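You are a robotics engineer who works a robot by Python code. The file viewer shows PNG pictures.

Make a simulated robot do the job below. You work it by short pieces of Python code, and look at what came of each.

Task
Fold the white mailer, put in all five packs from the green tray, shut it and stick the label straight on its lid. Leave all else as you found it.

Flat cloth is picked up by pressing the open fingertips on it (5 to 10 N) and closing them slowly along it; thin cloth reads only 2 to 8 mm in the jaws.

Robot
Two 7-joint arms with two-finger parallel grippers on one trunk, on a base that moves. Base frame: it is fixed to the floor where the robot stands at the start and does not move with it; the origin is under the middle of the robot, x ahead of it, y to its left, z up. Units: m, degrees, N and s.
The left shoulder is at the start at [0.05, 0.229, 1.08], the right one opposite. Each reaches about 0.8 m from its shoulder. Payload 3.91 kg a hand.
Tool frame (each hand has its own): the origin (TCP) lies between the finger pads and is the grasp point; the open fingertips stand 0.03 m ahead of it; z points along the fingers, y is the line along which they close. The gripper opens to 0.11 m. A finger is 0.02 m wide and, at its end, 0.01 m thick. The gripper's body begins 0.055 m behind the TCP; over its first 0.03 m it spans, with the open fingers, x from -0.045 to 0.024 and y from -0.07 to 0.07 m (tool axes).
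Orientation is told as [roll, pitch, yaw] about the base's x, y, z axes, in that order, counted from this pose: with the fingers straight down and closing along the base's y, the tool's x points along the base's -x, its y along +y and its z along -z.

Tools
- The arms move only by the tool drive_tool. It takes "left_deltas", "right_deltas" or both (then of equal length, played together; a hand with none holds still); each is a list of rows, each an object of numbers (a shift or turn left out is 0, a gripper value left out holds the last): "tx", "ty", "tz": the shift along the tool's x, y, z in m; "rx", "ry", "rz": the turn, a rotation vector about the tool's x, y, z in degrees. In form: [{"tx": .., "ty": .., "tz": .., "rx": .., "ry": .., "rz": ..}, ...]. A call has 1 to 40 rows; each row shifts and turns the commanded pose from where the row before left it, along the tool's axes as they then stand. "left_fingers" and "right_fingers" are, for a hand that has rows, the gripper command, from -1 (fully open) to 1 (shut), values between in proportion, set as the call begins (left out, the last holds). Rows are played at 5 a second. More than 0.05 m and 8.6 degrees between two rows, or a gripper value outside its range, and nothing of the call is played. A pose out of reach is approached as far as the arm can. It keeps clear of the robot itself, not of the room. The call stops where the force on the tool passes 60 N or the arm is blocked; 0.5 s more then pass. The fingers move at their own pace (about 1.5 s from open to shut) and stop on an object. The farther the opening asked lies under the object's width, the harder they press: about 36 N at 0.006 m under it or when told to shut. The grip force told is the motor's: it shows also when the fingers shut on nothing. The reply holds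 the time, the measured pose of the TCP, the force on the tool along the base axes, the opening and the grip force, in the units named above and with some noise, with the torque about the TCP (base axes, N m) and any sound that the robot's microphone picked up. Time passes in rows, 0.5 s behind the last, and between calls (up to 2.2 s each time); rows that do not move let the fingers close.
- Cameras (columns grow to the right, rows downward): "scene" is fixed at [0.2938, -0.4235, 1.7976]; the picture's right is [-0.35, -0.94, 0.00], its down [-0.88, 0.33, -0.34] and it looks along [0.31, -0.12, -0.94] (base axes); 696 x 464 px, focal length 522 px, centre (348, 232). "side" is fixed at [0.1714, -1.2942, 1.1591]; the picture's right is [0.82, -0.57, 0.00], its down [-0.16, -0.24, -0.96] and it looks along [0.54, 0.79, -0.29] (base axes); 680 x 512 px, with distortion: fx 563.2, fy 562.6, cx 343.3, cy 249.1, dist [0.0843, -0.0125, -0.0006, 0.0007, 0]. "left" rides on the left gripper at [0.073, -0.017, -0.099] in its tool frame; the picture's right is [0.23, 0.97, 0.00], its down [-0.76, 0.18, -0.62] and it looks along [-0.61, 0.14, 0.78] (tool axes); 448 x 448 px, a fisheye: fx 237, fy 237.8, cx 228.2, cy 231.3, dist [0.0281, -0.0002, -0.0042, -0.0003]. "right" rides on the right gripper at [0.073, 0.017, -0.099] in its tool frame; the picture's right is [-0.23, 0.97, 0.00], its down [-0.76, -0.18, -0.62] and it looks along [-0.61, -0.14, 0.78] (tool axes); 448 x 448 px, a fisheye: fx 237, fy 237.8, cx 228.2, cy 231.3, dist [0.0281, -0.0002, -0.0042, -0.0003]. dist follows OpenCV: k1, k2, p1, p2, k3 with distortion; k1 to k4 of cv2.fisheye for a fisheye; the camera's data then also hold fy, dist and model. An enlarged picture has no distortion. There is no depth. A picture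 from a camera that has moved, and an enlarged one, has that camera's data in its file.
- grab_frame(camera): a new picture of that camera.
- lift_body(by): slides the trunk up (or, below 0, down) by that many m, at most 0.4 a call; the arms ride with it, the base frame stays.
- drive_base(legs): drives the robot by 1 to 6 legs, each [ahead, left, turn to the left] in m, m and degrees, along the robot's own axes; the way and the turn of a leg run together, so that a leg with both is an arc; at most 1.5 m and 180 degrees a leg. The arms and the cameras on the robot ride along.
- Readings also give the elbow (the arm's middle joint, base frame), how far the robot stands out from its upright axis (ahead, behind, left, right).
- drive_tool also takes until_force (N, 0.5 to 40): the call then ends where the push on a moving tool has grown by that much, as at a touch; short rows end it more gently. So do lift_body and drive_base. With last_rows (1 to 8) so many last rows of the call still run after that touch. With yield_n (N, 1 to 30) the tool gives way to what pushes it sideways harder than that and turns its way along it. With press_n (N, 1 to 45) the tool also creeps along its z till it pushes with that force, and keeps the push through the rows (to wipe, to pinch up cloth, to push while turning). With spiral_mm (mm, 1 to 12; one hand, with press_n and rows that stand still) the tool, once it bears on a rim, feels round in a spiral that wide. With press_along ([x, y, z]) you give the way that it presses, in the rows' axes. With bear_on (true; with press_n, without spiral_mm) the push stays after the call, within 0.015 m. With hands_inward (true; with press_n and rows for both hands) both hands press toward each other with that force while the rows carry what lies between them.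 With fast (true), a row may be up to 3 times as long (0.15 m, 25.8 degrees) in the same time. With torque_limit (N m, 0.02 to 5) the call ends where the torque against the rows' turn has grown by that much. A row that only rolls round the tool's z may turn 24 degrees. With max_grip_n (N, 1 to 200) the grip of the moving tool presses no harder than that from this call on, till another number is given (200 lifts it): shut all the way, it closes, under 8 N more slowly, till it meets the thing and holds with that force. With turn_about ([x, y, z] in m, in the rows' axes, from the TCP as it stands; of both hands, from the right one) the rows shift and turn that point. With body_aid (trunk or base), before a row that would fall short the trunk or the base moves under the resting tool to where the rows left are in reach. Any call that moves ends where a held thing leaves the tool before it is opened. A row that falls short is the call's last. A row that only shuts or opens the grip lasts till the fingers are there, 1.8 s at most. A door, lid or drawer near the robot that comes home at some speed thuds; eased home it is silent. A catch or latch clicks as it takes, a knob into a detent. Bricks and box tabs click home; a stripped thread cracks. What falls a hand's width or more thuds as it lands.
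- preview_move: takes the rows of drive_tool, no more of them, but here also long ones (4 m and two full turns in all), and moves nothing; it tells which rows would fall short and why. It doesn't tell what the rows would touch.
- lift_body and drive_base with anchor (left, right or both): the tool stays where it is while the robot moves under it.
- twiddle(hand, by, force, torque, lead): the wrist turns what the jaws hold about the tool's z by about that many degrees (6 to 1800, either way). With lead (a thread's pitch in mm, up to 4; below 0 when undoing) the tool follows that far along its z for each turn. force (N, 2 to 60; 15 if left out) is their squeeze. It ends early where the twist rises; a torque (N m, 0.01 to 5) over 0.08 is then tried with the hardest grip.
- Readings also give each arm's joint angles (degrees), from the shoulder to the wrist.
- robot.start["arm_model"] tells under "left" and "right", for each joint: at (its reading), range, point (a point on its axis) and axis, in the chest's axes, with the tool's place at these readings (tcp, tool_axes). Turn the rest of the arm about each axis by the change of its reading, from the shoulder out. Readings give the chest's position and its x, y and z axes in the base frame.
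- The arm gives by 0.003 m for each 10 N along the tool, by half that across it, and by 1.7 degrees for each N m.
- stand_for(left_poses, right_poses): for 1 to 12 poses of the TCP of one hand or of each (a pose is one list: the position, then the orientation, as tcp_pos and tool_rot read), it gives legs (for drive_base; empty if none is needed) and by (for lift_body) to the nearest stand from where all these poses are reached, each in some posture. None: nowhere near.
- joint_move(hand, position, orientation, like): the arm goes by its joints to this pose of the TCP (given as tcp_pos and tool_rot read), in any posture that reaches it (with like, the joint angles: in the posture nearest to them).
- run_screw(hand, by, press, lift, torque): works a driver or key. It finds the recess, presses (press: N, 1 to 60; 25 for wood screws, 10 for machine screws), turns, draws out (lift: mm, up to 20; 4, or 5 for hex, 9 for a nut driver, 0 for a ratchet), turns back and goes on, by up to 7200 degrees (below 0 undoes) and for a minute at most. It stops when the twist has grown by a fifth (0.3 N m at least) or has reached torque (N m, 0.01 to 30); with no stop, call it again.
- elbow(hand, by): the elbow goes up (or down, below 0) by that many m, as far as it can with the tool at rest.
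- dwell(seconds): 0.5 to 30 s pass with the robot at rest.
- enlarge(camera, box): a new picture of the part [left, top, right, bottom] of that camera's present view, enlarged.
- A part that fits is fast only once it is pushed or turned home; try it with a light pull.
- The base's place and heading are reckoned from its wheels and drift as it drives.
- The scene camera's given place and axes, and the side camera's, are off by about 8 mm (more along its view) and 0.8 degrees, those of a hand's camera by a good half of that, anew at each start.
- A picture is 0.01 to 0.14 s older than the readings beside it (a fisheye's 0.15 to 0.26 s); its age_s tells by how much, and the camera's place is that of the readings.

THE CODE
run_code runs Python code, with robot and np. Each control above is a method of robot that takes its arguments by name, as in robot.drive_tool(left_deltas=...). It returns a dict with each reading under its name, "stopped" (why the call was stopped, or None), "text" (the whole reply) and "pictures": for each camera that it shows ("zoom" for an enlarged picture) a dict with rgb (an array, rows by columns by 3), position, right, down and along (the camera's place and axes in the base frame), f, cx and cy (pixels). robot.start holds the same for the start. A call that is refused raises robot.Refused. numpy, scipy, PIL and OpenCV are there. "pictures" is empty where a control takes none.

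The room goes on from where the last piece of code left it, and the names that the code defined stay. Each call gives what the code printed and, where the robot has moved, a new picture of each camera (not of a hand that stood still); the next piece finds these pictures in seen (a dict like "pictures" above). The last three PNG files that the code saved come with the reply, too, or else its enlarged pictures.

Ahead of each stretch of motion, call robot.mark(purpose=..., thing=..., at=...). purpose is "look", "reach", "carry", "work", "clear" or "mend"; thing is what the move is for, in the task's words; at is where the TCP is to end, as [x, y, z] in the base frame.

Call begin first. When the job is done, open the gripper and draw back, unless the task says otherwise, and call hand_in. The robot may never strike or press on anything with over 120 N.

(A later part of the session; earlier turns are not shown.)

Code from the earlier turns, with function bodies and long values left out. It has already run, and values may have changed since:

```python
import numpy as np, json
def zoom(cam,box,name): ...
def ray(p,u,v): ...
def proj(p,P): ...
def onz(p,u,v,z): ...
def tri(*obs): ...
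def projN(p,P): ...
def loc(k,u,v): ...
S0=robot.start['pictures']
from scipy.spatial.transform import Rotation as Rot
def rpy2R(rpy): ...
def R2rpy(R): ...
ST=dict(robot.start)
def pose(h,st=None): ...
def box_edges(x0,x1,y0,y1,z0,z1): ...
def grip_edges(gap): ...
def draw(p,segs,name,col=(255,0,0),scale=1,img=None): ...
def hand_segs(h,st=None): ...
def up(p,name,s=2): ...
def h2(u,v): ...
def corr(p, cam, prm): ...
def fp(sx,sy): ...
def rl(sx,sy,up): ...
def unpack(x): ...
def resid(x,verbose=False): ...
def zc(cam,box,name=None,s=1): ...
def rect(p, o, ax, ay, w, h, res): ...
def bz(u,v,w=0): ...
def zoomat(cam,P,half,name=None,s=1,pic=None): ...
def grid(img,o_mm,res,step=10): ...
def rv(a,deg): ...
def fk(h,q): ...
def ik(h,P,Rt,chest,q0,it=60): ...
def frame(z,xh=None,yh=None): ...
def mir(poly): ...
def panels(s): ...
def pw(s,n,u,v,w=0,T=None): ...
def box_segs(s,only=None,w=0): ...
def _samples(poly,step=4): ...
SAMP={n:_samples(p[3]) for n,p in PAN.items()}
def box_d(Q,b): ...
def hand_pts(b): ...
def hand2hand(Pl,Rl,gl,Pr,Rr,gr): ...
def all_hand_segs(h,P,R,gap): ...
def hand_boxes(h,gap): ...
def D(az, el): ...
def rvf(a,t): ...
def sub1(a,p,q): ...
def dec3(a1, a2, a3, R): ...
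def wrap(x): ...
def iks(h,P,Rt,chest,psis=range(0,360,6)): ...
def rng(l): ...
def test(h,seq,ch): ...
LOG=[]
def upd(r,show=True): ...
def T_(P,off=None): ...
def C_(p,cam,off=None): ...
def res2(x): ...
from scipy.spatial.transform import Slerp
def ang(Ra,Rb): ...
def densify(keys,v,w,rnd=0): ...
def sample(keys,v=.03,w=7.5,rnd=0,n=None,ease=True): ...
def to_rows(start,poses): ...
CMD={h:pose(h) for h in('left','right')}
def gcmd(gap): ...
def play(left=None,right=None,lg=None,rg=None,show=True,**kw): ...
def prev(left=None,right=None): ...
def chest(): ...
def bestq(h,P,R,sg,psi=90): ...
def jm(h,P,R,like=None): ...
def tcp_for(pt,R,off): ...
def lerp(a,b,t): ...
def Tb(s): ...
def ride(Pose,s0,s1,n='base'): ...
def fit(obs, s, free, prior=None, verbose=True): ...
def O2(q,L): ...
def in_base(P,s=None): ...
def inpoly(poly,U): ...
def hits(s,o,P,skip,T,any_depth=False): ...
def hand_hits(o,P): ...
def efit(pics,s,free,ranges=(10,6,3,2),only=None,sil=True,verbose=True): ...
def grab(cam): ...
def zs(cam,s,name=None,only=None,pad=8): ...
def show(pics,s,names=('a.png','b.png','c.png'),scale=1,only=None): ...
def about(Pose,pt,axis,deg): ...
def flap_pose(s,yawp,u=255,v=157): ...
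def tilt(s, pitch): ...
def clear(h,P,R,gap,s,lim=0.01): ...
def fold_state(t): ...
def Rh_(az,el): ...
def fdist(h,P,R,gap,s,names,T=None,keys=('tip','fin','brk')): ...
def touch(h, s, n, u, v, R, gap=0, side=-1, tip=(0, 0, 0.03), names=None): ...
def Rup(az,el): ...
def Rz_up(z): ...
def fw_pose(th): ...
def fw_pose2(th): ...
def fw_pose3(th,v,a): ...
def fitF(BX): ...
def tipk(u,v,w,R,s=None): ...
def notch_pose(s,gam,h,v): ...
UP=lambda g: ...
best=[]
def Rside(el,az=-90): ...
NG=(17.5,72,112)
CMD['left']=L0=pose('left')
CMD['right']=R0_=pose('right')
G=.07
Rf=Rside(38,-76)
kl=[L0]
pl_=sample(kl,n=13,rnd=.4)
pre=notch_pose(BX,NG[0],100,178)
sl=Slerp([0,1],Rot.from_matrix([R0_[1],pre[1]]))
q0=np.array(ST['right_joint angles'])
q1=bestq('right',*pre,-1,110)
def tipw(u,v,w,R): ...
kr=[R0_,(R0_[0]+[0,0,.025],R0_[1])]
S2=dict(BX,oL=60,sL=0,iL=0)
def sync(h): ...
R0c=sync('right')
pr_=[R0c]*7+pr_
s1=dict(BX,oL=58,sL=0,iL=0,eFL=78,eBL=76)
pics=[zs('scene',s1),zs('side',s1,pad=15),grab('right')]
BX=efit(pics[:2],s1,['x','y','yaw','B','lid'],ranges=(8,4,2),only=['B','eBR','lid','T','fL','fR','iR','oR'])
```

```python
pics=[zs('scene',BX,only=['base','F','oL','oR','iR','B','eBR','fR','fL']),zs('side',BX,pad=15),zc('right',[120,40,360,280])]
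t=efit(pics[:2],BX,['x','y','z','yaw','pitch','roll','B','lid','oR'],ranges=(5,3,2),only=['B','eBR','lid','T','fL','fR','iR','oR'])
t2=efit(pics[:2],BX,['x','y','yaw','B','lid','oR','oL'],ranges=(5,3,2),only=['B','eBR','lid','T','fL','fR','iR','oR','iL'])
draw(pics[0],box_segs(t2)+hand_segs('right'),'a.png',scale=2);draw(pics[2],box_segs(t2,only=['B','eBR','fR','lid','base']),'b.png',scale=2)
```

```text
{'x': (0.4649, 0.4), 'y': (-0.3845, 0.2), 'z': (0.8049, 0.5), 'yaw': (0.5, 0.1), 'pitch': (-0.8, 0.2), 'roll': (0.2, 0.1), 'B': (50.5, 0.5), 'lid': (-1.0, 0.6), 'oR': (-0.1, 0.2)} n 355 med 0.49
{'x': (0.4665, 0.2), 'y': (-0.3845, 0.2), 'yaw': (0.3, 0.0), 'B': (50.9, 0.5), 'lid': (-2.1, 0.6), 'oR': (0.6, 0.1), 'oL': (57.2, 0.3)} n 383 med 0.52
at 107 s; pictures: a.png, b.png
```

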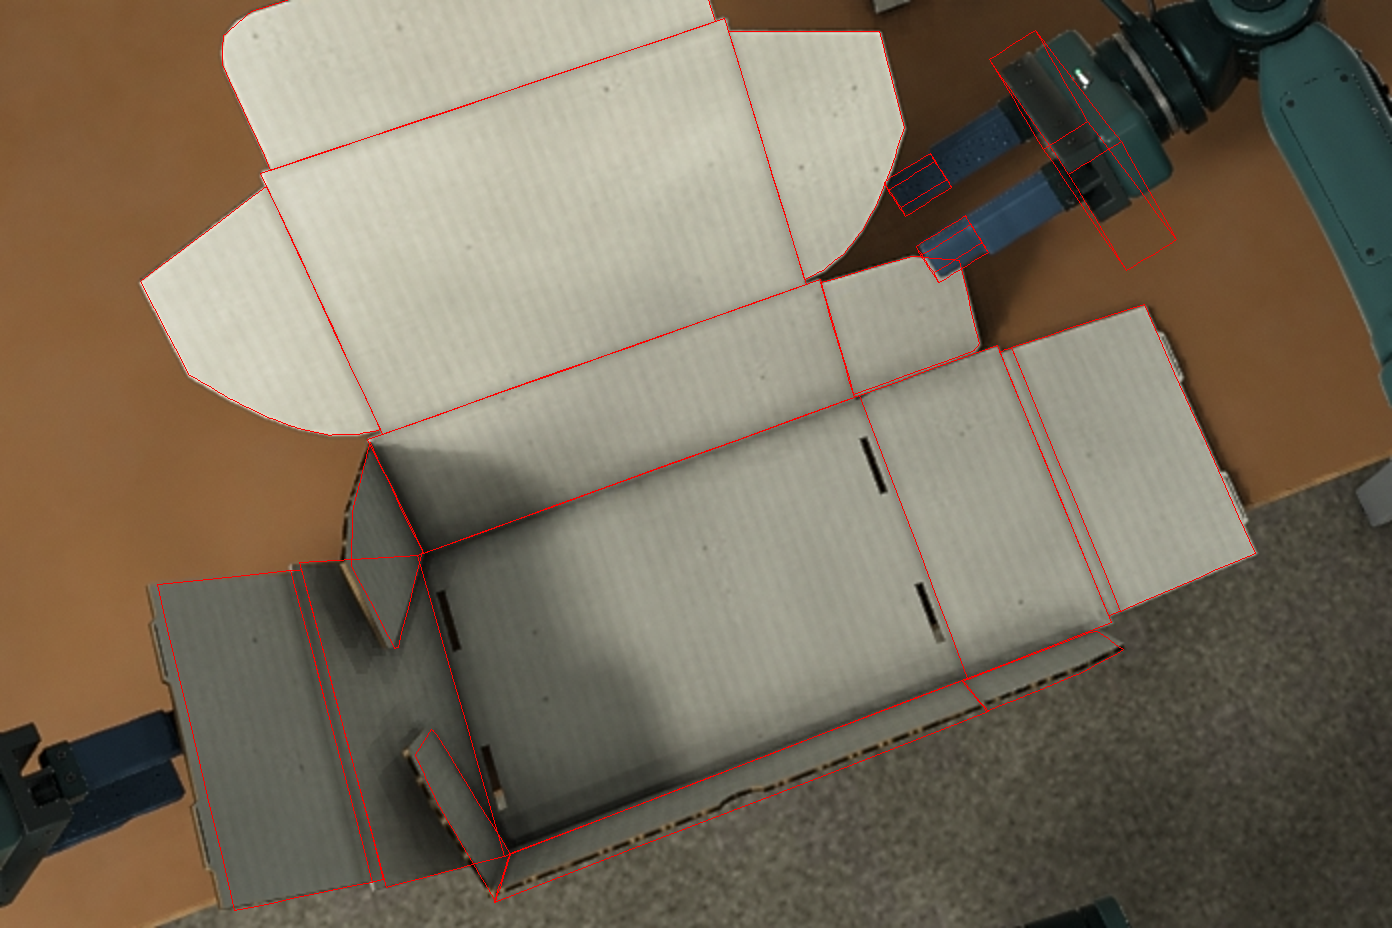

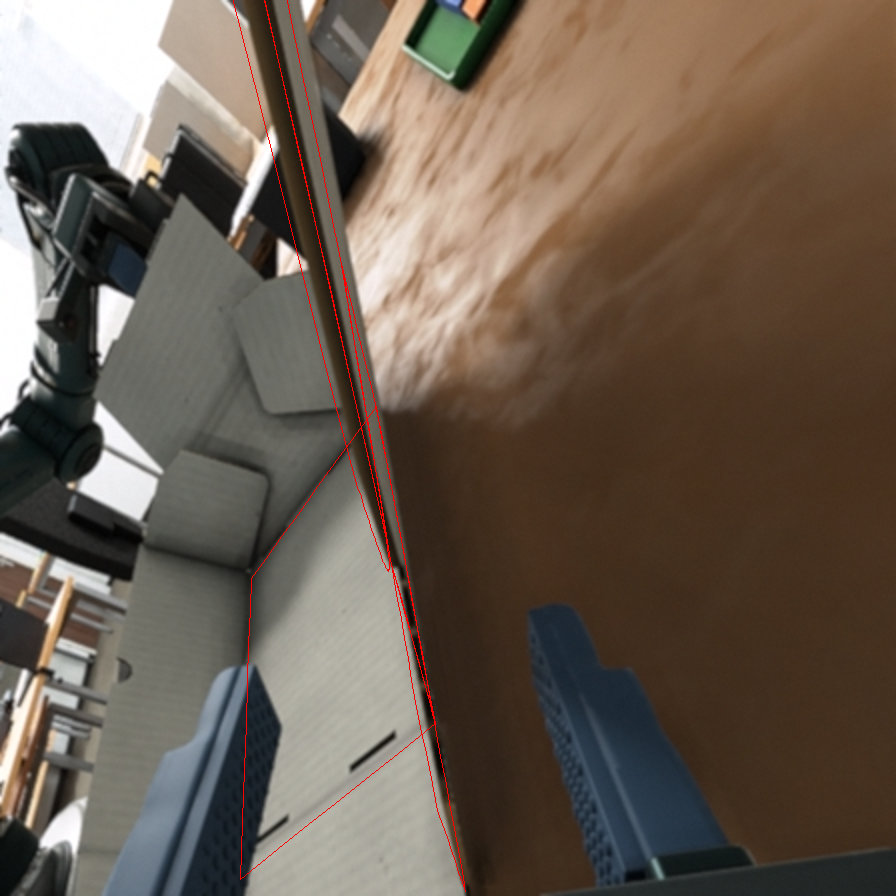

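```python
BX=dict(t2,oR=0,F=73,eFL=76)
fin=notch_pose(BX,*NG);R0c=sync('right')
mid=notch_pose(BX,NG[0],86,145)
ps=sample([R0c,mid,fin],v=.016,rnd=.5)
print([clear('right',*p,.03,BX,.008) for p in ps])
robot.mark(purpose='reach',thing="white mailer's back wall",at=fin[0].tolist())
r=play(right=ps,rg=.03)
P,R=pose('right');T=panels(BX);print('tip on wall',T['B'][0].T@(P+R@[0,0,.03]-T['B'][1])*1000,clear('right',P,R,.003,BX,.008))
```

```text
[{}, {}, {}, {}, {}, {'body/eBR': 7.7, 'aux/eBR': 6.3, 'cam/fR': 7.1}]
t 108.7 stopped: None
  left [0.4686, -0.1197, 0.8989] [-51.5, 0.3, 10.7] F [-0.7, -0.2, 0.1] M [0.02, -0.01, -0.01] gap 0.0695 0.1 q [25.1, 63.1, -19.2, 102.6, -68.1, 75.5, -149.7]
  right [0.6012, -0.5237, 0.8651] [-69.4, 48.0, -152.8] F [-0.4, -0.4, -0.1] M [0.02, -0.01, -0.04] gap 0.0302 0.0 q [61.3, 24.9, -54.9, 40.4, 133.3, -90.6, 123.4]
  > right joints allow a turn about the tool's z of: [50.0, -300.0]
  err right [0.4 0.7 0.3] 0.3
tip on wall [ 154.9397 -111.351    -0.1754] {'tip+/B': 0.1, 'tip-/B': -0.2, 'tip+/eBR': 0.2, 'fin+/eBR': 0.2, 'brk+/eBR': 6.8, 'tip-/eBR': -0.2, 'fin-/eBR': -0.2, 'brk-/eBR': 6.7, 'body/eBR': 7.9, 'aux/eBR': 5.9, 'tip+/lid': 0.1, 'tip-/lid': -0.1, 'tip+/fR': -0.2, 'fin+/fR': -0.4, 'tip-/fR': -0.0, 'fin-/fR': 0.2, 'cam/fR': 6.2}
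at 109 s; pictures: scene, right, side
```

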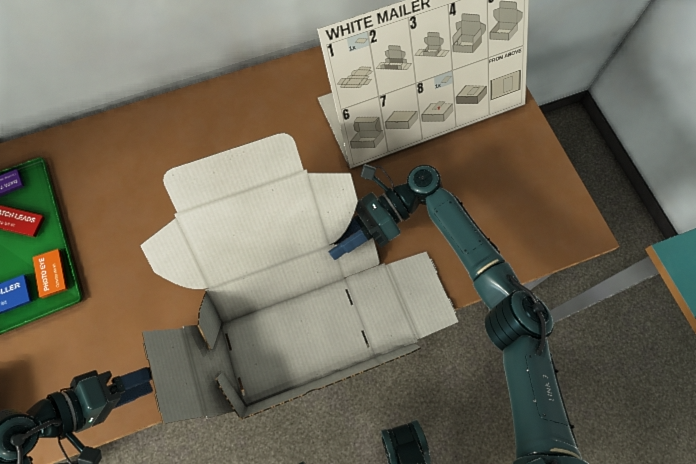

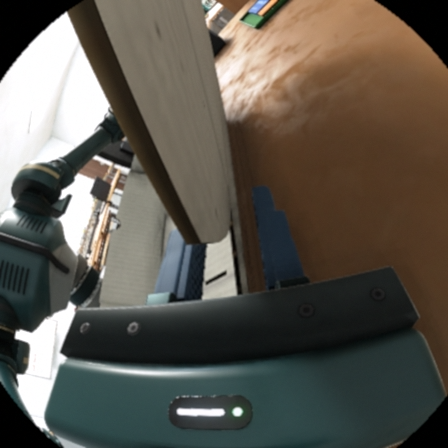

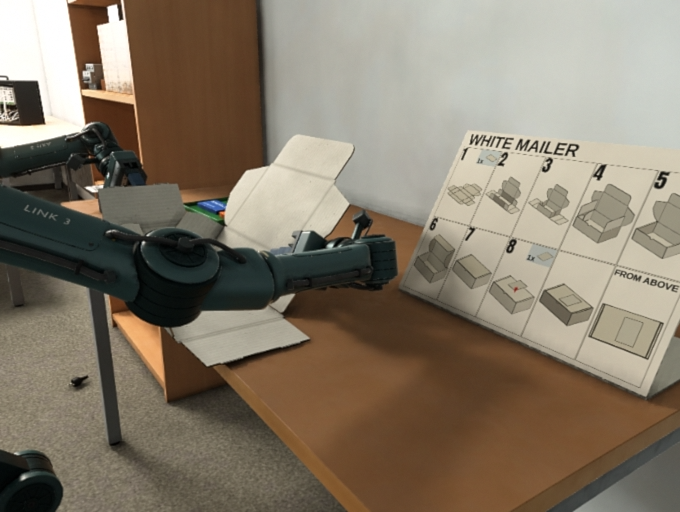

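```python
robot.mark(purpose='work',thing="white mailer's back wall",at=notch_pose(dict(BX,B=87),*NG)[0].tolist())
r=play(right=[CMD['right']]*4,rg=0)
R0c=sync('right');L0=sync('left')
S0_=dict(BX);S1_=dict(BX,B=87,lid=0,oL=91,eFL=90,eBL=90)
kr=[ride(R0c,S0_,dict(S0_,B=b),'B') for b in np.linspace(S0_['B'],87,7)]
kr=[(p-[0,0,.001*i/6],R) for i,(p,R) in enumerate(kr)]
kl=[L0]
for al,el,az in((66,39,-77),(75,40,-79),(83,42,-81),(91,44,-83)):
    s=dict(BX,oL=al);kl.append(touch('left',s,'iL',-5,265,Rside(el,az),G,tip=UP(G),names=['iL']))
pl_=sample(kl,n=10);pr_=[R0c]*2+sample(kr,n=10)
print(clear('left',*pl_[-1],G,S1_,.02))
prev(pl_,pr_)
r=play(pl_+[pl_[-1]]*4,pr_)
pics=[zs('scene',S1_,only=['base','F','oL','oR','B','eBR','iL','fL'],pad=15),zs('side',S1_,pad=15),grab('right')]
show(pics,S1_)
```

```text
t 110.1 stopped: None
  left [0.4685, -0.1197, 0.8989] [-51.5, 0.3, 10.7] F [0.5, 0.1, -0.9] M [0.03, 0.01, 0.04] gap 0.0694 0.0 q [25.1, 63.1, -19.2, 102.6, -68.1, 75.5, -149.7]
  right [0.6017, -0.524, 0.8664] [-69.7, 48.0, -153.0] F [-0.6, 0.1, 2.0] M [-0.01, 0.14, 0.01] gap 0.0025 36.0 q [61.4, 25.0, -54.9, 40.3, 133.4, -90.8, 123.6]
  > right joints allow a turn about the tool's z of: [50.0, -300.0]
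  err right [0.9 0.4 1.6] 0.3
{'tip-/iL': 0.2, 'fin-/iL': 18.2}
every row is in reach
t 113.0 stopped: None
  left [0.4547, -0.2048, 0.9312] [-46.4, 0.0, 7.8] F [0.6, 0.6, -0.7] M [0.01, 0.0, -0.03] gap 0.0694 0.0 q [38.0, 56.1, -28.1, 113.5, -78.6, 77.9, -130.9]
  right [0.5535, -0.5242, 0.8847] [-9.8, 72.6, -98.9] F [0.2, -2.4, 6.3] M [0.04, 0.18, 0.07] gap 0.0025 35.6 q [48.7, 40.9, -48.1, 77.3, 128.3, -69.6, 103.9]
  > left joints allow a turn about the tool's z of: [40.0, -310.0]
  > right joints allow a turn about the tool's z of: [80.0, -280.0]
  err left [ 0.2 -0.9  0.1] 0.6
  err right [-0.3  0.1  1.1] 0.3
at 113 s; pictures: scene, right, left, side, a.png, b.png, c.png
```

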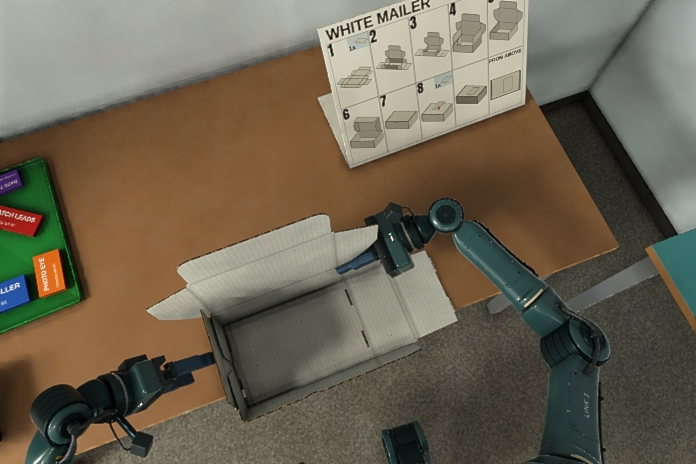

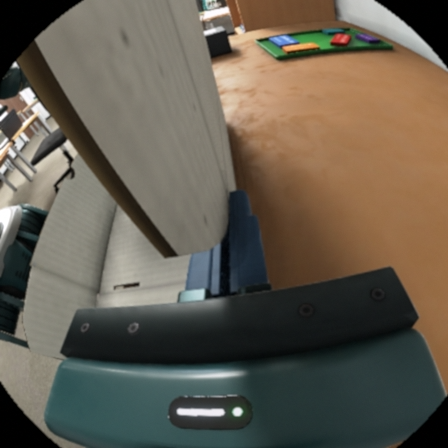

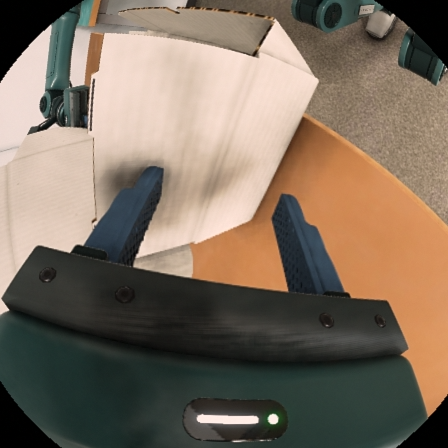

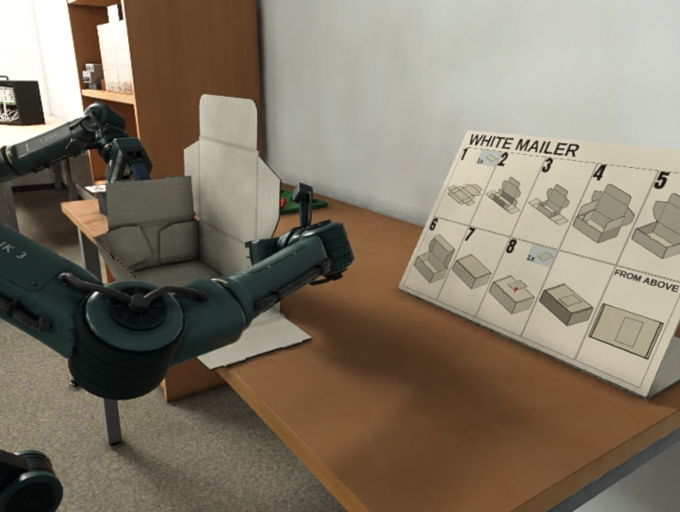

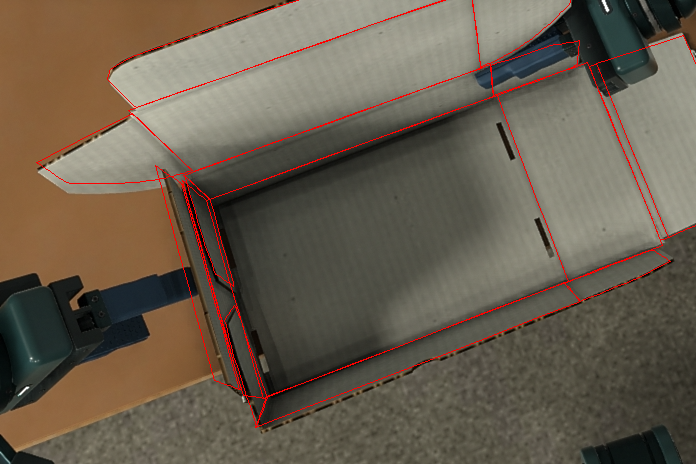

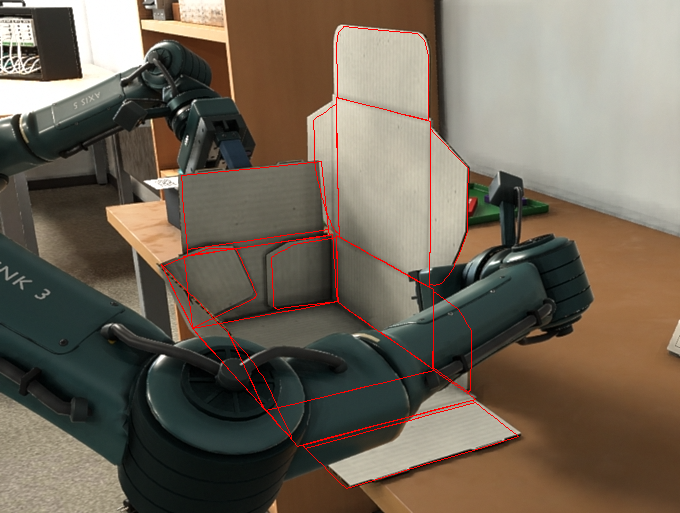

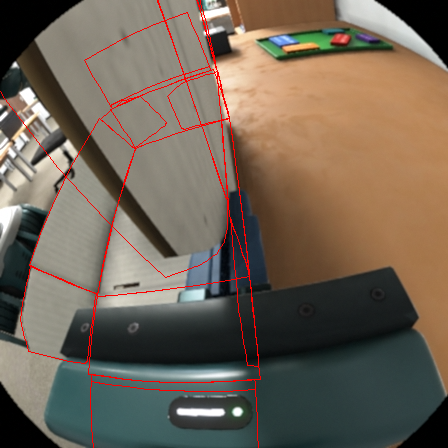

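```python
BX=efit(pics[:2],dict(S1_,oL=91,sL=1,iL=1),['x','y','yaw','B','lid'],ranges=(4,2,2),only=['lid','T','fR','iR','oR'])
p=zs('side',BX,only=['oL','iL','eFL','eBL'],pad=10);up(p,'a.png',2)
p2=zs('scene',BX,only=['oL','iL','eFL','eBL'],pad=10);draw(p2,box_segs(BX),'b.png',scale=2)
def roll_pose(be,el,az,g_,al=91,v=265,u=-5):
    s=dict(BX,oL=al,sL=be/2,iL=be/2);R=Rside(el,az)
    T=panels(s);nr=-T['iL'][0][:,2];P=pw(s,'iL',u,v,0,T)-R@np.array(UP(g_))+nr*.04
    for i in range(40):
        Q=((SAMP['iL']@T['iL'][0].T+T['iL'][1])-P)@R
        d=min(box_d(Q,b).min()-.0015 for k,b in hand_boxes('left',g_).items() if k in('tip-','fin-','brk-'))
        if d<.0002: break
        P=P-nr*max(d*.8,.0002)
    return (P,R),s
G2=.08
for be,el,az in((0,44,-83),(25,48,-85),(50,54,-87),(75,62,-90),(100,74,-90),(120,84,-90),(140,90,-90)):
    p,s=roll_pose(be,el,az,G2);s['F']=np.interp(be,[0,80],[73,85]);print(be,np.round(in_base(p[0])),clear('left',*p,G2,s,.012))
```

```text
{'x': (0.4647, 0.8), 'y': (-0.3855, 0.5), 'yaw': (1.3, 0.2), 'B': (89.8, 0.8), 'lid': (-4.5, 1.1)} n 166 med 0.72
0 [-11. 184. 126.] {'tip-/iL': 0.1}
25 [-10. 161. 126.] {'tip-/iL': 0.1}
50 [ -8. 142. 118.] {'tip-/iL': 0.1}
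75 [ -5. 130. 107.] {'tip-/iL': 0.1}
100 [ -5. 125.  98.] {'tip-/iL': 0.1}
120 [ -5. 125.  90.] {'tip-/iL': 0.1}
140 [ -5. 131.  81.] {'tip-/iL': 0.1}
at 113 s; pictures: a.png, b.png
```

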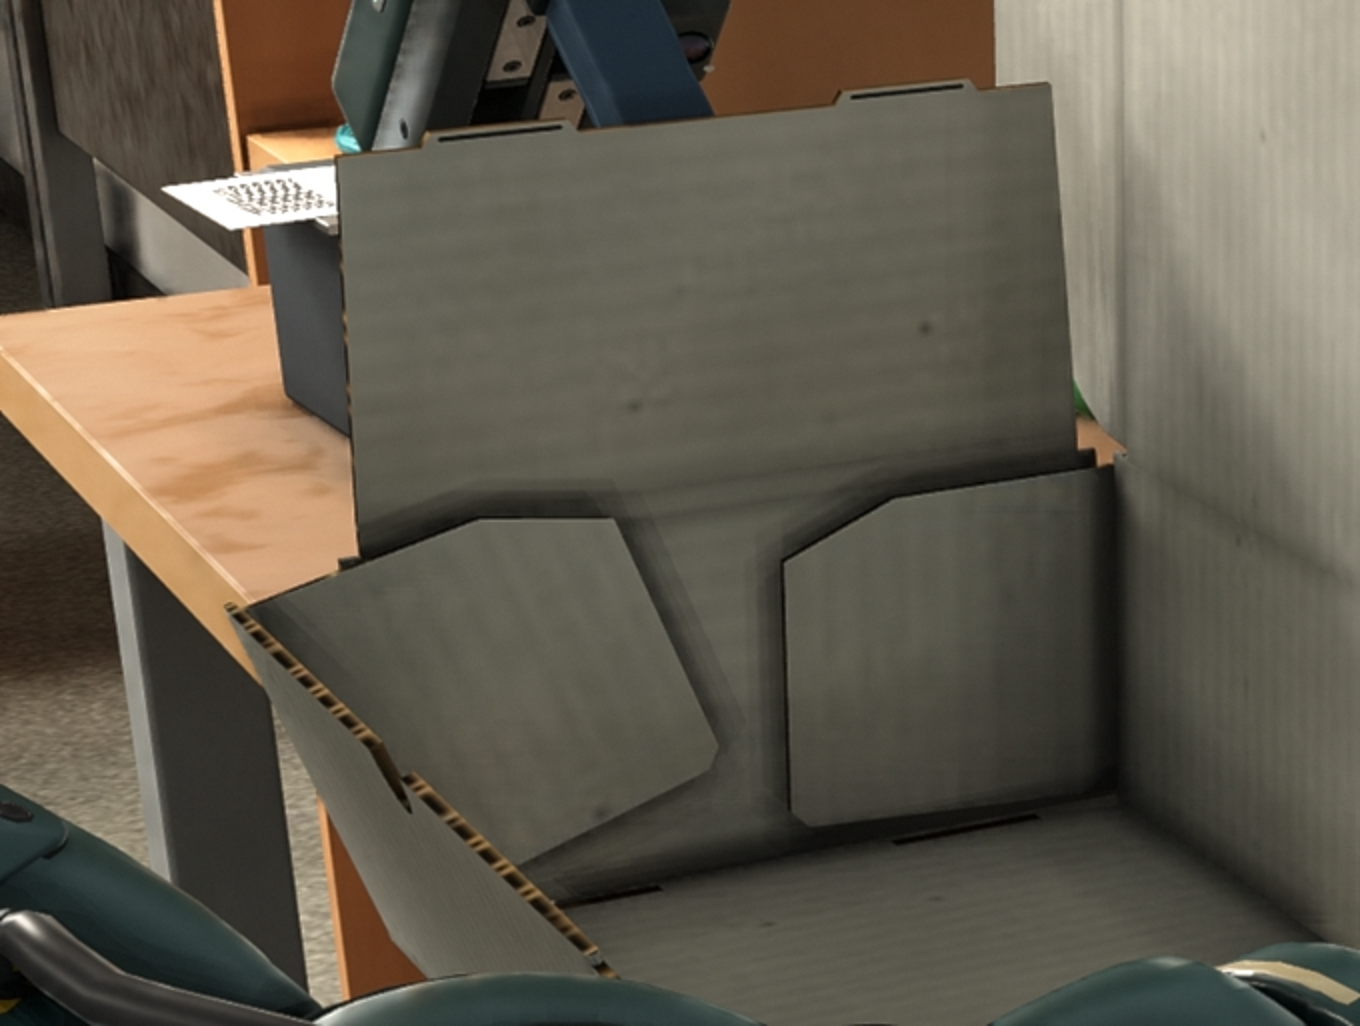

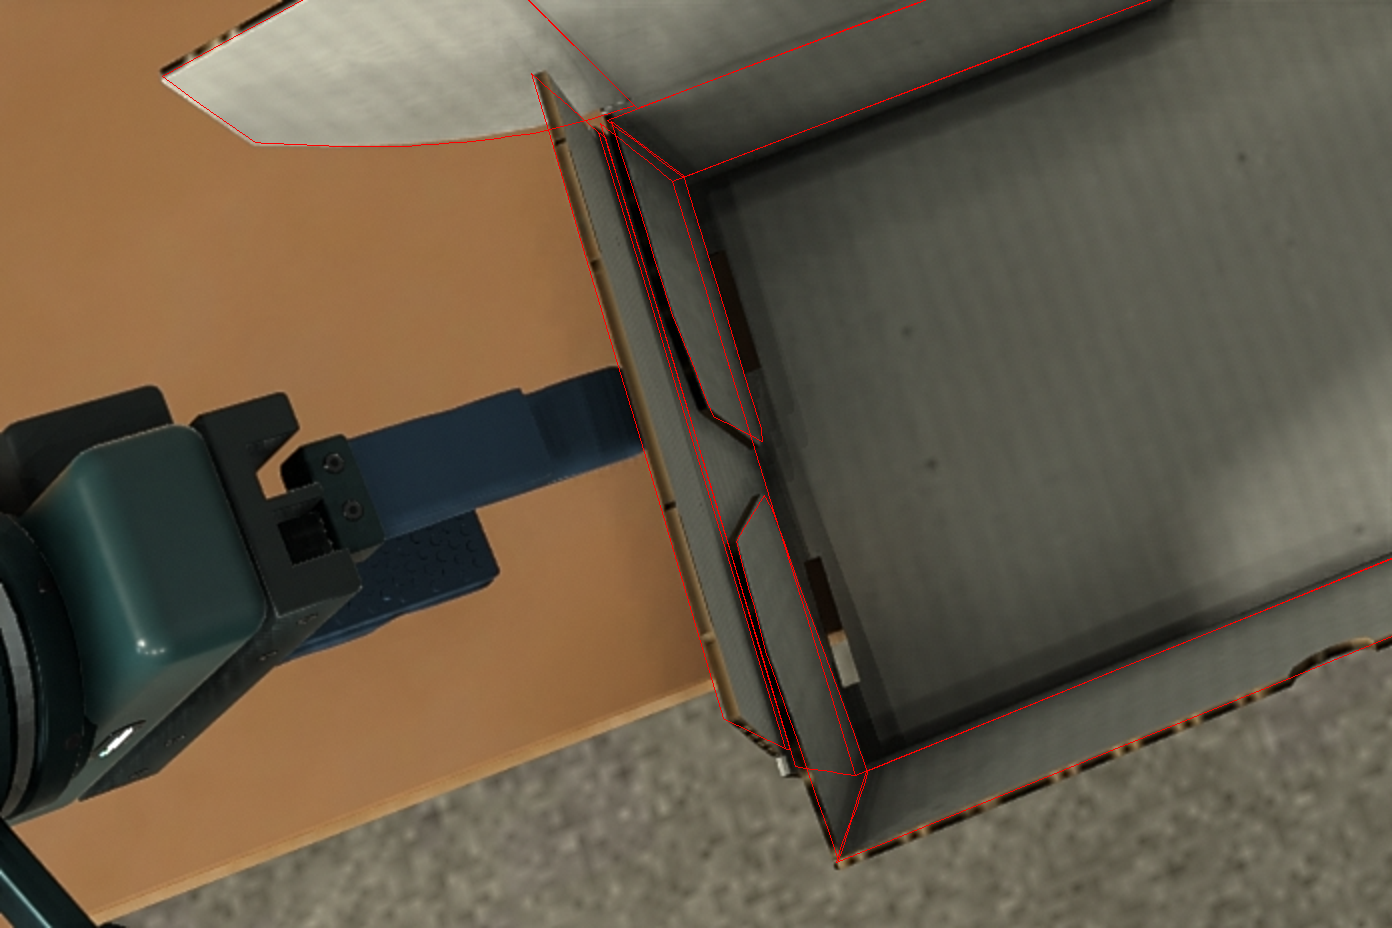

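```python
L0=sync('left')
ks=[roll_pose(be,el,az,G)[0] for be,el,az in((12,46,-84),(25,48,-85),(50,55,-87),(75,64,-90),(105,76,-90))]
ps=sample([L0]+ks,v=.005,w=3,rnd=.5,ease=False);print(len(ps))
robot.mark(purpose='work',thing="white mailer's left side wall",at=ps[-1][0].tolist())
r=play(ps,until_force=10)
s1=dict(BX,oL=91,sL=52,iL=52,F=85)
p=zs('side',BX,only=['oL','iL','eFL','eBL'],pad=20);up(p,'a.png',2)
p2=zs('scene',s1,only=['oL','iL','eFL','eBL','base'],pad=10);draw(p2,box_segs(s1),'b.png',scale=1)
draw(grab('left'),box_segs(s1),'c.png',scale=1)
```

```text
17
t 116.7 stopped: stopped in row 16 (left hand): the force on the tool changed by as much as was asked; the commanded pose now lies on the row's line, as far along as the tool got
  left [0.4586, -0.2613, 0.9118] [-22.4, -0.2, 0.9] F [1.1, 0.8, 3.0] M [-0.09, 0.0, 0.0] gap 0.0695 0.4 q [57.3, 41.1, -47.3, 111.5, -95.5, 96.5, -118.9]
  right [0.5539, -0.5239, 0.8848] [-10.1, 72.3, -98.6] F [0.0, 0.5, 1.7] M [-0.02, 0.1, 0.1] gap 0.0025 36.4 q [49.1, 40.7, -48.3, 76.9, 128.1, -70.1, 104.0]
  > left joints allow a turn about the tool's z of: [50.0, -290.0]
  > stopped in row 16 (left hand): the force on the tool changed by as much as was asked; the commanded pose now lies on the row's line, as far along as the tool got
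  err left [ 1.6  4.1 13.2] 8.4
at 117 s; pictures: scene, left, side, a.png, b.png, c.png
```

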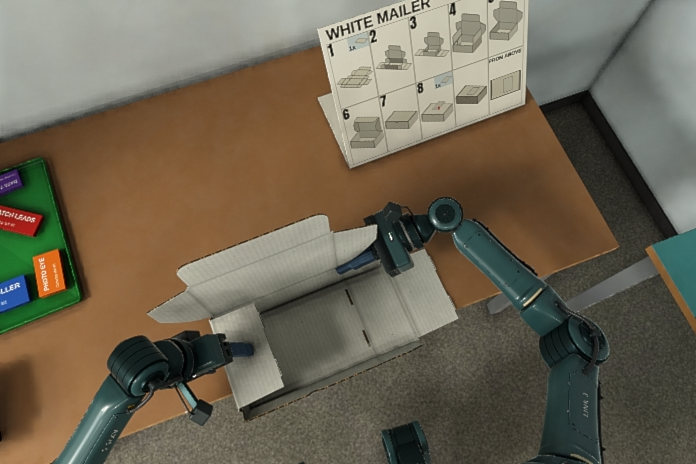

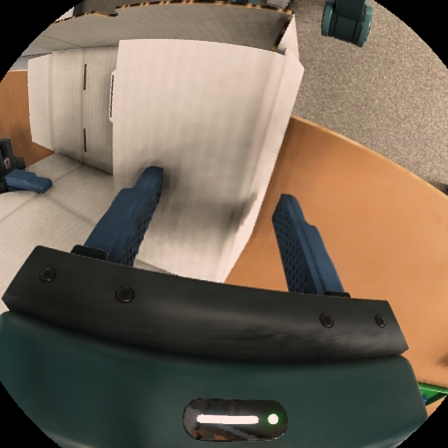

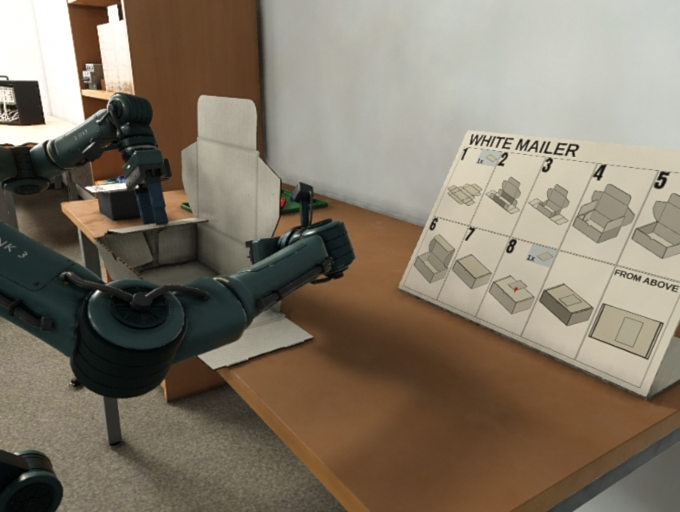

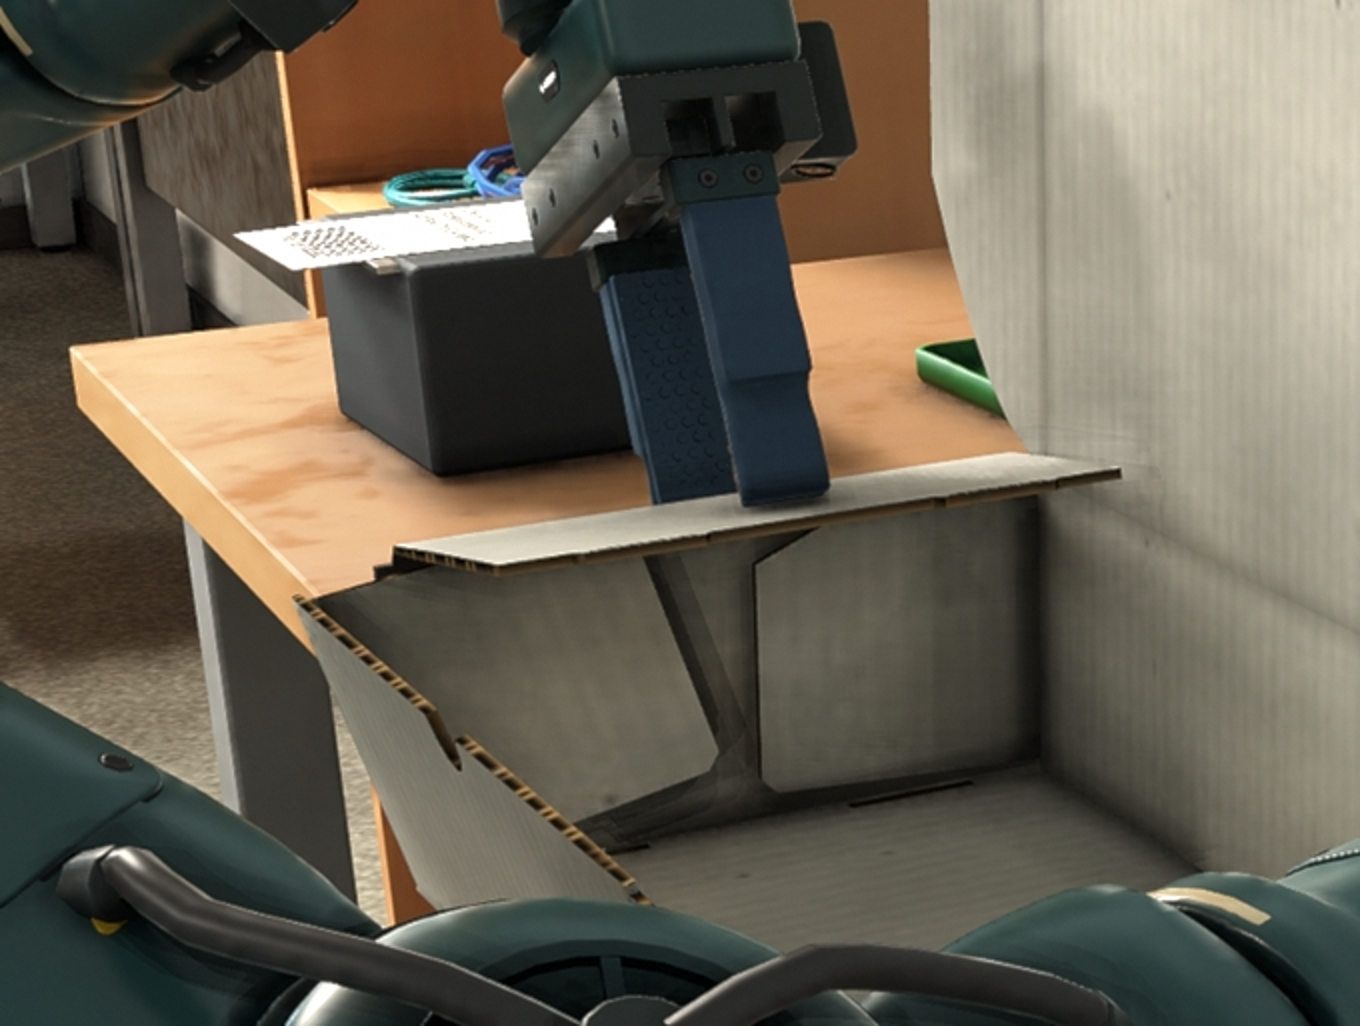

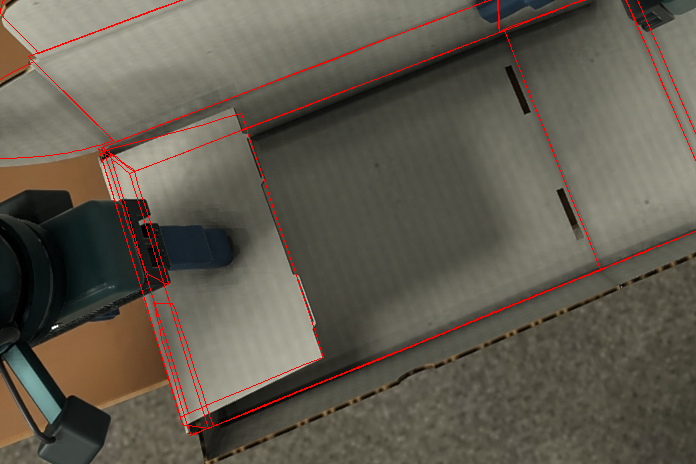

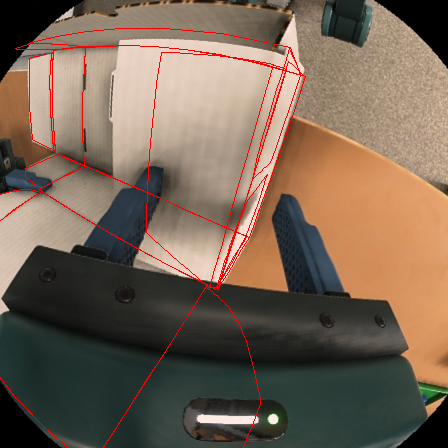

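```python
P,R=pose('right');Rb=panels(BX)['base'][0];n=Rb.T@R[:,1];print('wall normal from right hand',n,np.degrees(np.arctan2(abs(n[0]),-n[2]*np.sign(n[0]))))
s1=dict(BX,oL=91,sL=41,iL=41,F=74)
pa=zoomat('scene',pw(s1,'iL',75,250),30,'a.png',1,pic=S0)
pb=zoomat('side',pw(s1,'iL',75,250),30,'b.png',1,pic=S0)
pc=zc('left',[220,0,340,120],'c.png',2)
print(LOG[-1]['text'])
```

```text
wall normal from right hand [ 0.9986 -0.0049 -0.0533] 86.94365873824897
t: 116.7
left_tcp_pos: [0.4586, -0.2613, 0.9118]
left_tool_rot: [-22.4, -0.2, 0.9]
left_contact_force: [1.1, 0.8, 3.0]
left_moment: [-0.09, 0.0, 0.0]
left_finger_gap: 0.0695
left_grip_force: 0.4
left_joint angles: [57.3, 41.1, -47.3, 111.5, -95.5, 96.5, -118.9]
left_elbow: [0.2957, 0.0293, 0.9594]
right_tcp_pos: [0.5539, -0.5239, 0.8848]
right_tool_rot: [-10.1, 72.3, -98.6]
right_contact_force: [0.0, 0.5, 1.7]
right_moment: [-0.02, 0.1, 0.1]
right_finger_gap: 0.0025
right_grip_force: 36.4
right_joint angles: [49.1, 40.7, -48.3, 76.9, 128.1, -70.1, 104.0]
right_elbow: [0.2783, -0.8123, 0.9321]
left joints allow a turn about the tool's z of: [50.0, -290.0]
trunk travel left (down, up): [-0.302, 0.201]
robot x, y, heading: [0.0351, -0.3913, 0.3]
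stands out: [0.579, 0.295, 0.494, 0.492]
chest position: [0.0325, -0.393, 1.0814]
chest axes: [[1.0, 0.004, 0.0004], [-0.004, 1.0, 0.0], [-0.0004, 0.0, 1.0]]
stopped in row 16 (left hand): the force on the tool changed by as much as was asked; the commanded pose now lies on the row's line, as far along as the tool got
at 117 s; pictures: a.png, b.png, c.png
```

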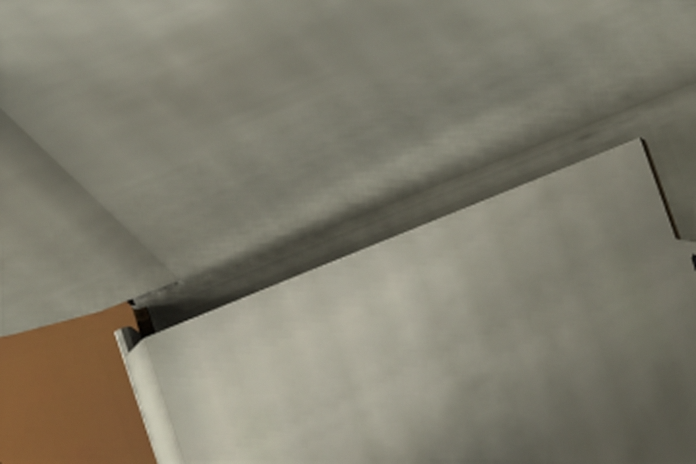

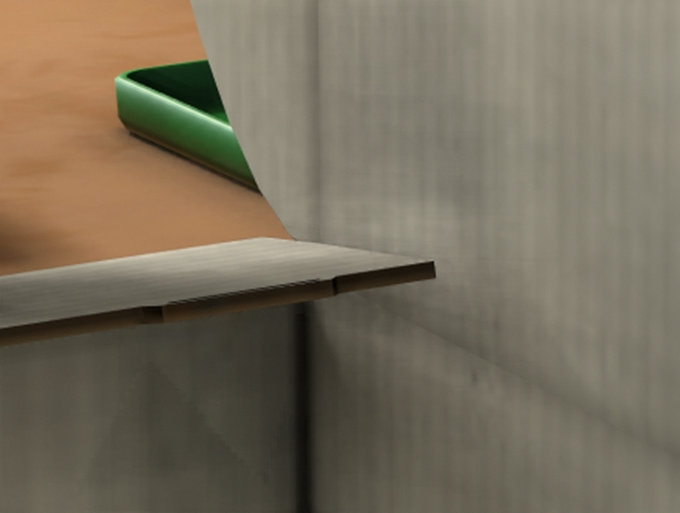

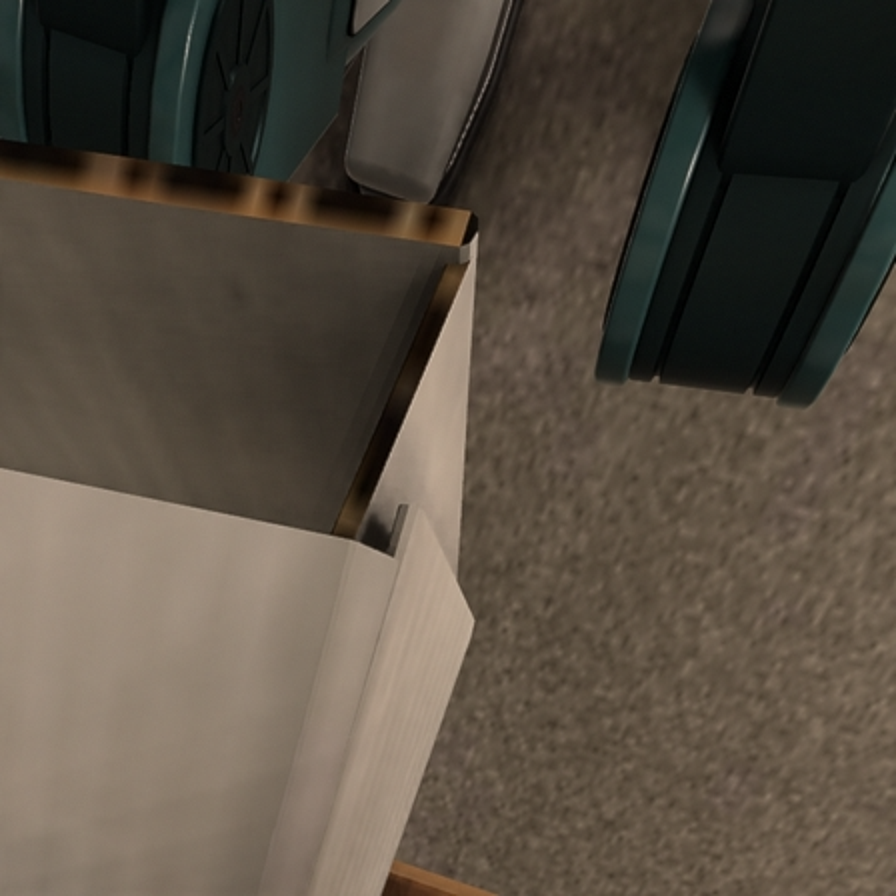

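```python
pl=grab('left');pS=zs('side',BX,only=['oL','iL','eFL','eBL'],pad=20);pC=zs('scene',dict(s1,F=85),only=['oL','iL','eFL','eBL','base'],pad=10)
obs=O2(pS,[(498,566,'iL',-75.5,297.5,-1.5),(1120,466,'iL',75.5,297.5,-1.5),(296,598,'F',-163.5,125,0),(394,547,'iL',-78.5,217.5,-1.5)])
obs+=[(pl,119,40,'iL',-75.5,297.5,-1.5),(pl,291,12,'F',-163.5,125,0),(pl,303,68,'base',-82.5,129.5,-1.5),(pl,85,64,'base',-59,-121,1.5),(pl,85,151,'base',59,-121,1.5)]
s2=fit(obs,dict(s1,B=87,lid=-1,eFL=102),['x','y','yaw','oL','sL','iL','F'])
P,R=pose('left');g_=ST['left_finger_gap']
print(clear('left',P,R,g_,s2,.02));PUSH=lambda g:np.array([0,-g/2,.03]);print(in_base(P+R@PUSH(g_),s2))
show([pS,pC,pl],s2)
```

```text
{'x': 0.4613, 'y': -0.3885, 'yaw': 2.4107, 'oL': 90.0812, 'sL': 37.7829, 'iL': 42.853, 'F': 76.2802} [-0.5 -0.1 -0.1  0.5 -0.1  1.9 -0.6  0.1 -0.3  0.  -0.3  0.7  0.6  0.8
 -0.4  0.4 -0.1 -0.2]
{'tip+/oL': 18.2, 'tip-/iL': -0.6}
[ 1.6 83.7 95.4]
at 117 s; pictures: a.png, b.png, c.png
```

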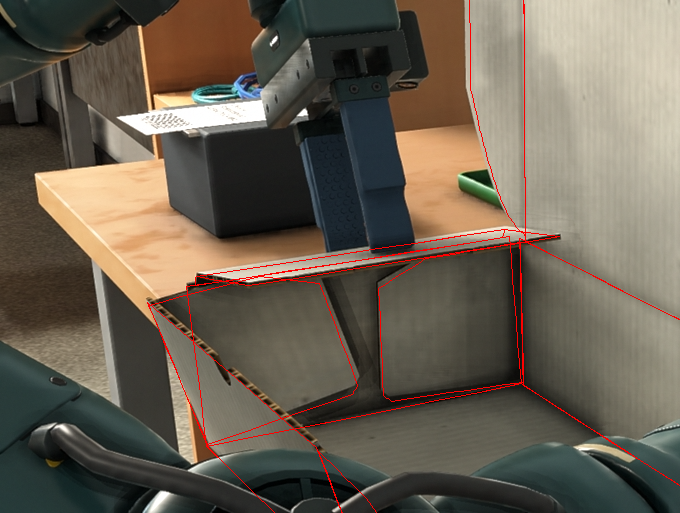

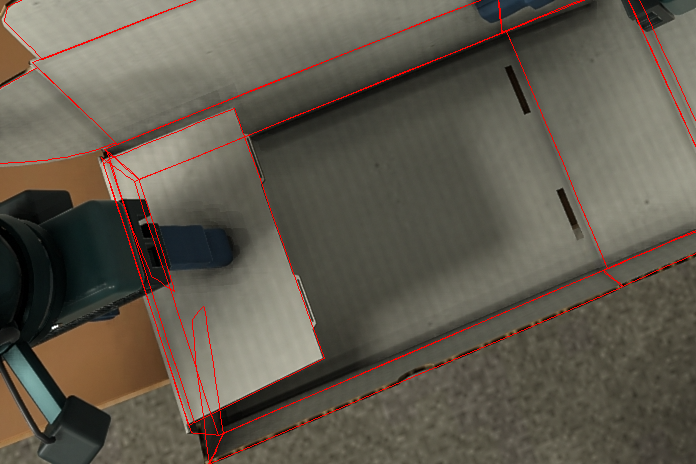

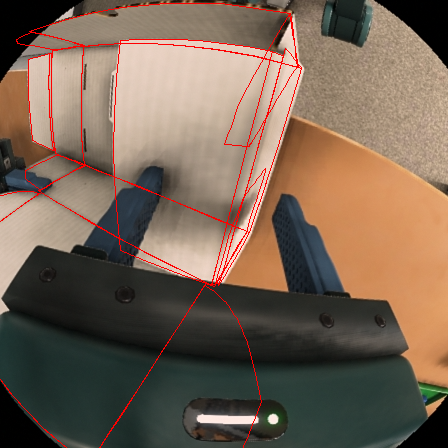

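```python
BX=dict(s2,eFL=100,eBL=90)
def Rpt(psi,t,s=None):
    p,t=np.radians([psi,t]);e=np.array([-np.sin(p),np.cos(p),0]);Zz=np.array([0,0,1.])
    return panels(s or BX)['base'][0]@frame(-Zz*np.cos(t)-np.sin(t)*e,yh=np.cos(t)*e-np.sin(t)*Zz)
def pusher(s,R,g_,u,v,h='left',n='iL',sg='-'):
    T=panels(s);nr=-T[n][0][:,2];P=pw(s,n,u,v,0,T)-R@np.array([0,(g_/2+.003)*(1 if sg=='+' else -1),.03])+nr*.04
    for i in range(40):
        Q=((SAMP[n]@T[n][0].T+T[n][1])-P)@R
        d=min(box_d(Q,b).min()-.0015 for k,b in hand_boxes(h,g_).items() if k in('tip'+sg,'fin'+sg,'brk'+sg))
        if d<.0002: break
        P=P-nr*max(d*.8,.0002)
    return P,R
L0=sync('left');T=panels(BX);c_=T['iL'][0].T@(L0[0]+L0[1]@[0,-(.0695/2+.003),.03]-T['iL'][1])*1000;print(c_);PU,PV=c_[:2]
sA=dict(BX,sL=36,iL=41)
seq=[(3,21,.08),(8,18,.094),(14,14,.108),(21,11,.11),(28,8,.11),(36,5,.11),(44,3,.11),(52,2,.11),(60,2,.11),(68,2,.11),(76,2,.11),(83,3,.11),(89,6,.11),(91,11,.11),(91,16,.11),(91,18,.11)]
psA=[pusher(sA,Rpt(p,t),g_,PU,PV) for p,t,g_ in seq]
for (p,t,g_),ps_ in zip(seq,psA): print(p,t,np.round(in_base(ps_[0])),clear('left',*ps_,g_,sA,.012))
print([round(ang(a[1],b[1]),1) for a,b in zip([L0]+psA,psA)])
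```

```text
[  1.3246 261.161   -0.6124]
3 21 [ -1. 132. 112.] {'tip-/iL': 0.1}
8 18 [ -7. 138. 113.] {'tip-/iL': 0.1}
14 14 [-14. 142. 115.] {'tip-/iL': 0.1}
21 11 [-21. 140. 119.] {'tip-/iL': 0.1}
28 8 [-28. 136. 122.] {'tip-/iL': 0.1}
36 5 [-34. 131. 126.] {'tip-/iL': 0.1}
44 3 [-40. 125. 128.] {'tip-/iL': 0.1}
52 2 [-45. 118. 130.] {'tip-/iL': 0.1}
60 2 [-50. 112. 130.] {'tip-/iL': 0.1}
68 2 [-53. 104. 129.] {'tip-/iL': 0.1}
76 2 [-56.  96. 129.] {'tip-/iL': 0.1}
83 3 [-58.  89. 128.] {'tip-/iL': 0.1}
89 6 [-60.  83. 125.] {'tip-/iL': 0.1}
91 11 [-61.  81. 120.] {'tip+/F': 6.3, 'tip-/iL': 0.2}
91 16 [-63.  81. 115.] {'tip+/F': 5.7, 'tip-/iL': 0.2}
91 18 [-63.  81. 113.] {'tip+/F': 5.5, 'tip-/iL': 0.2}
[np.float64(4.7), np.float64(5.8), np.float64(7.2), np.float64(7.6), np.float64(7.6), np.float64(8.5), np.float64(8.2), np.float64(8.1), np.float64(8.0), np.float64(8.0), np.float64(8.0), np.float64(7.1), np.float64(6.7), np.float64(5.4), np.float64(5.0), np.float64(2.0)]
at 117 s; pictures: none, as the robot has not moved
```

```python
prev(psA)
robot.mark(purpose='mend',thing="white mailer's front wall",at=psA[-1][0].tolist())
r=play(psA,lg=.11)
pl=grab('left');pS=zs('side',BX,only=['oL','iL','eFL','eBL'],pad=25);pC=zs('scene',dict(sA),only=['oL','iL','eFL','eBL','base','F'],pad=10)
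show([pS,pC,pl],sA)
```

```text
every row is in reach
t 120.4 stopped: None
  left [0.3948, -0.3086, 0.9155] [-18.3, -0.4, 93.3] F [1.4, 0.9, 1.0] M [-0.01, -0.02, 0.05] gap 0.1099 0.3 q [87.3, 32.1, -84.5, 129.7, -107.1, 98.1, 8.5]
  right [0.5539, -0.5251, 0.8835] [-10.2, 72.4, -99.0] F [-0.4, 0.7, 3.6] M [0.07, 0.1, 0.05] gap 0.0025 36.1 q [48.9, 40.7, -48.2, 76.9, 128.2, -70.0, 103.9]
  > left joints allow a turn about the tool's z of: [180.0, -170.0]
  err left [-0.   1.6  1. ] 0.5
at 120 s; pictures: scene, left, side, a.png, b.png, c.png
```

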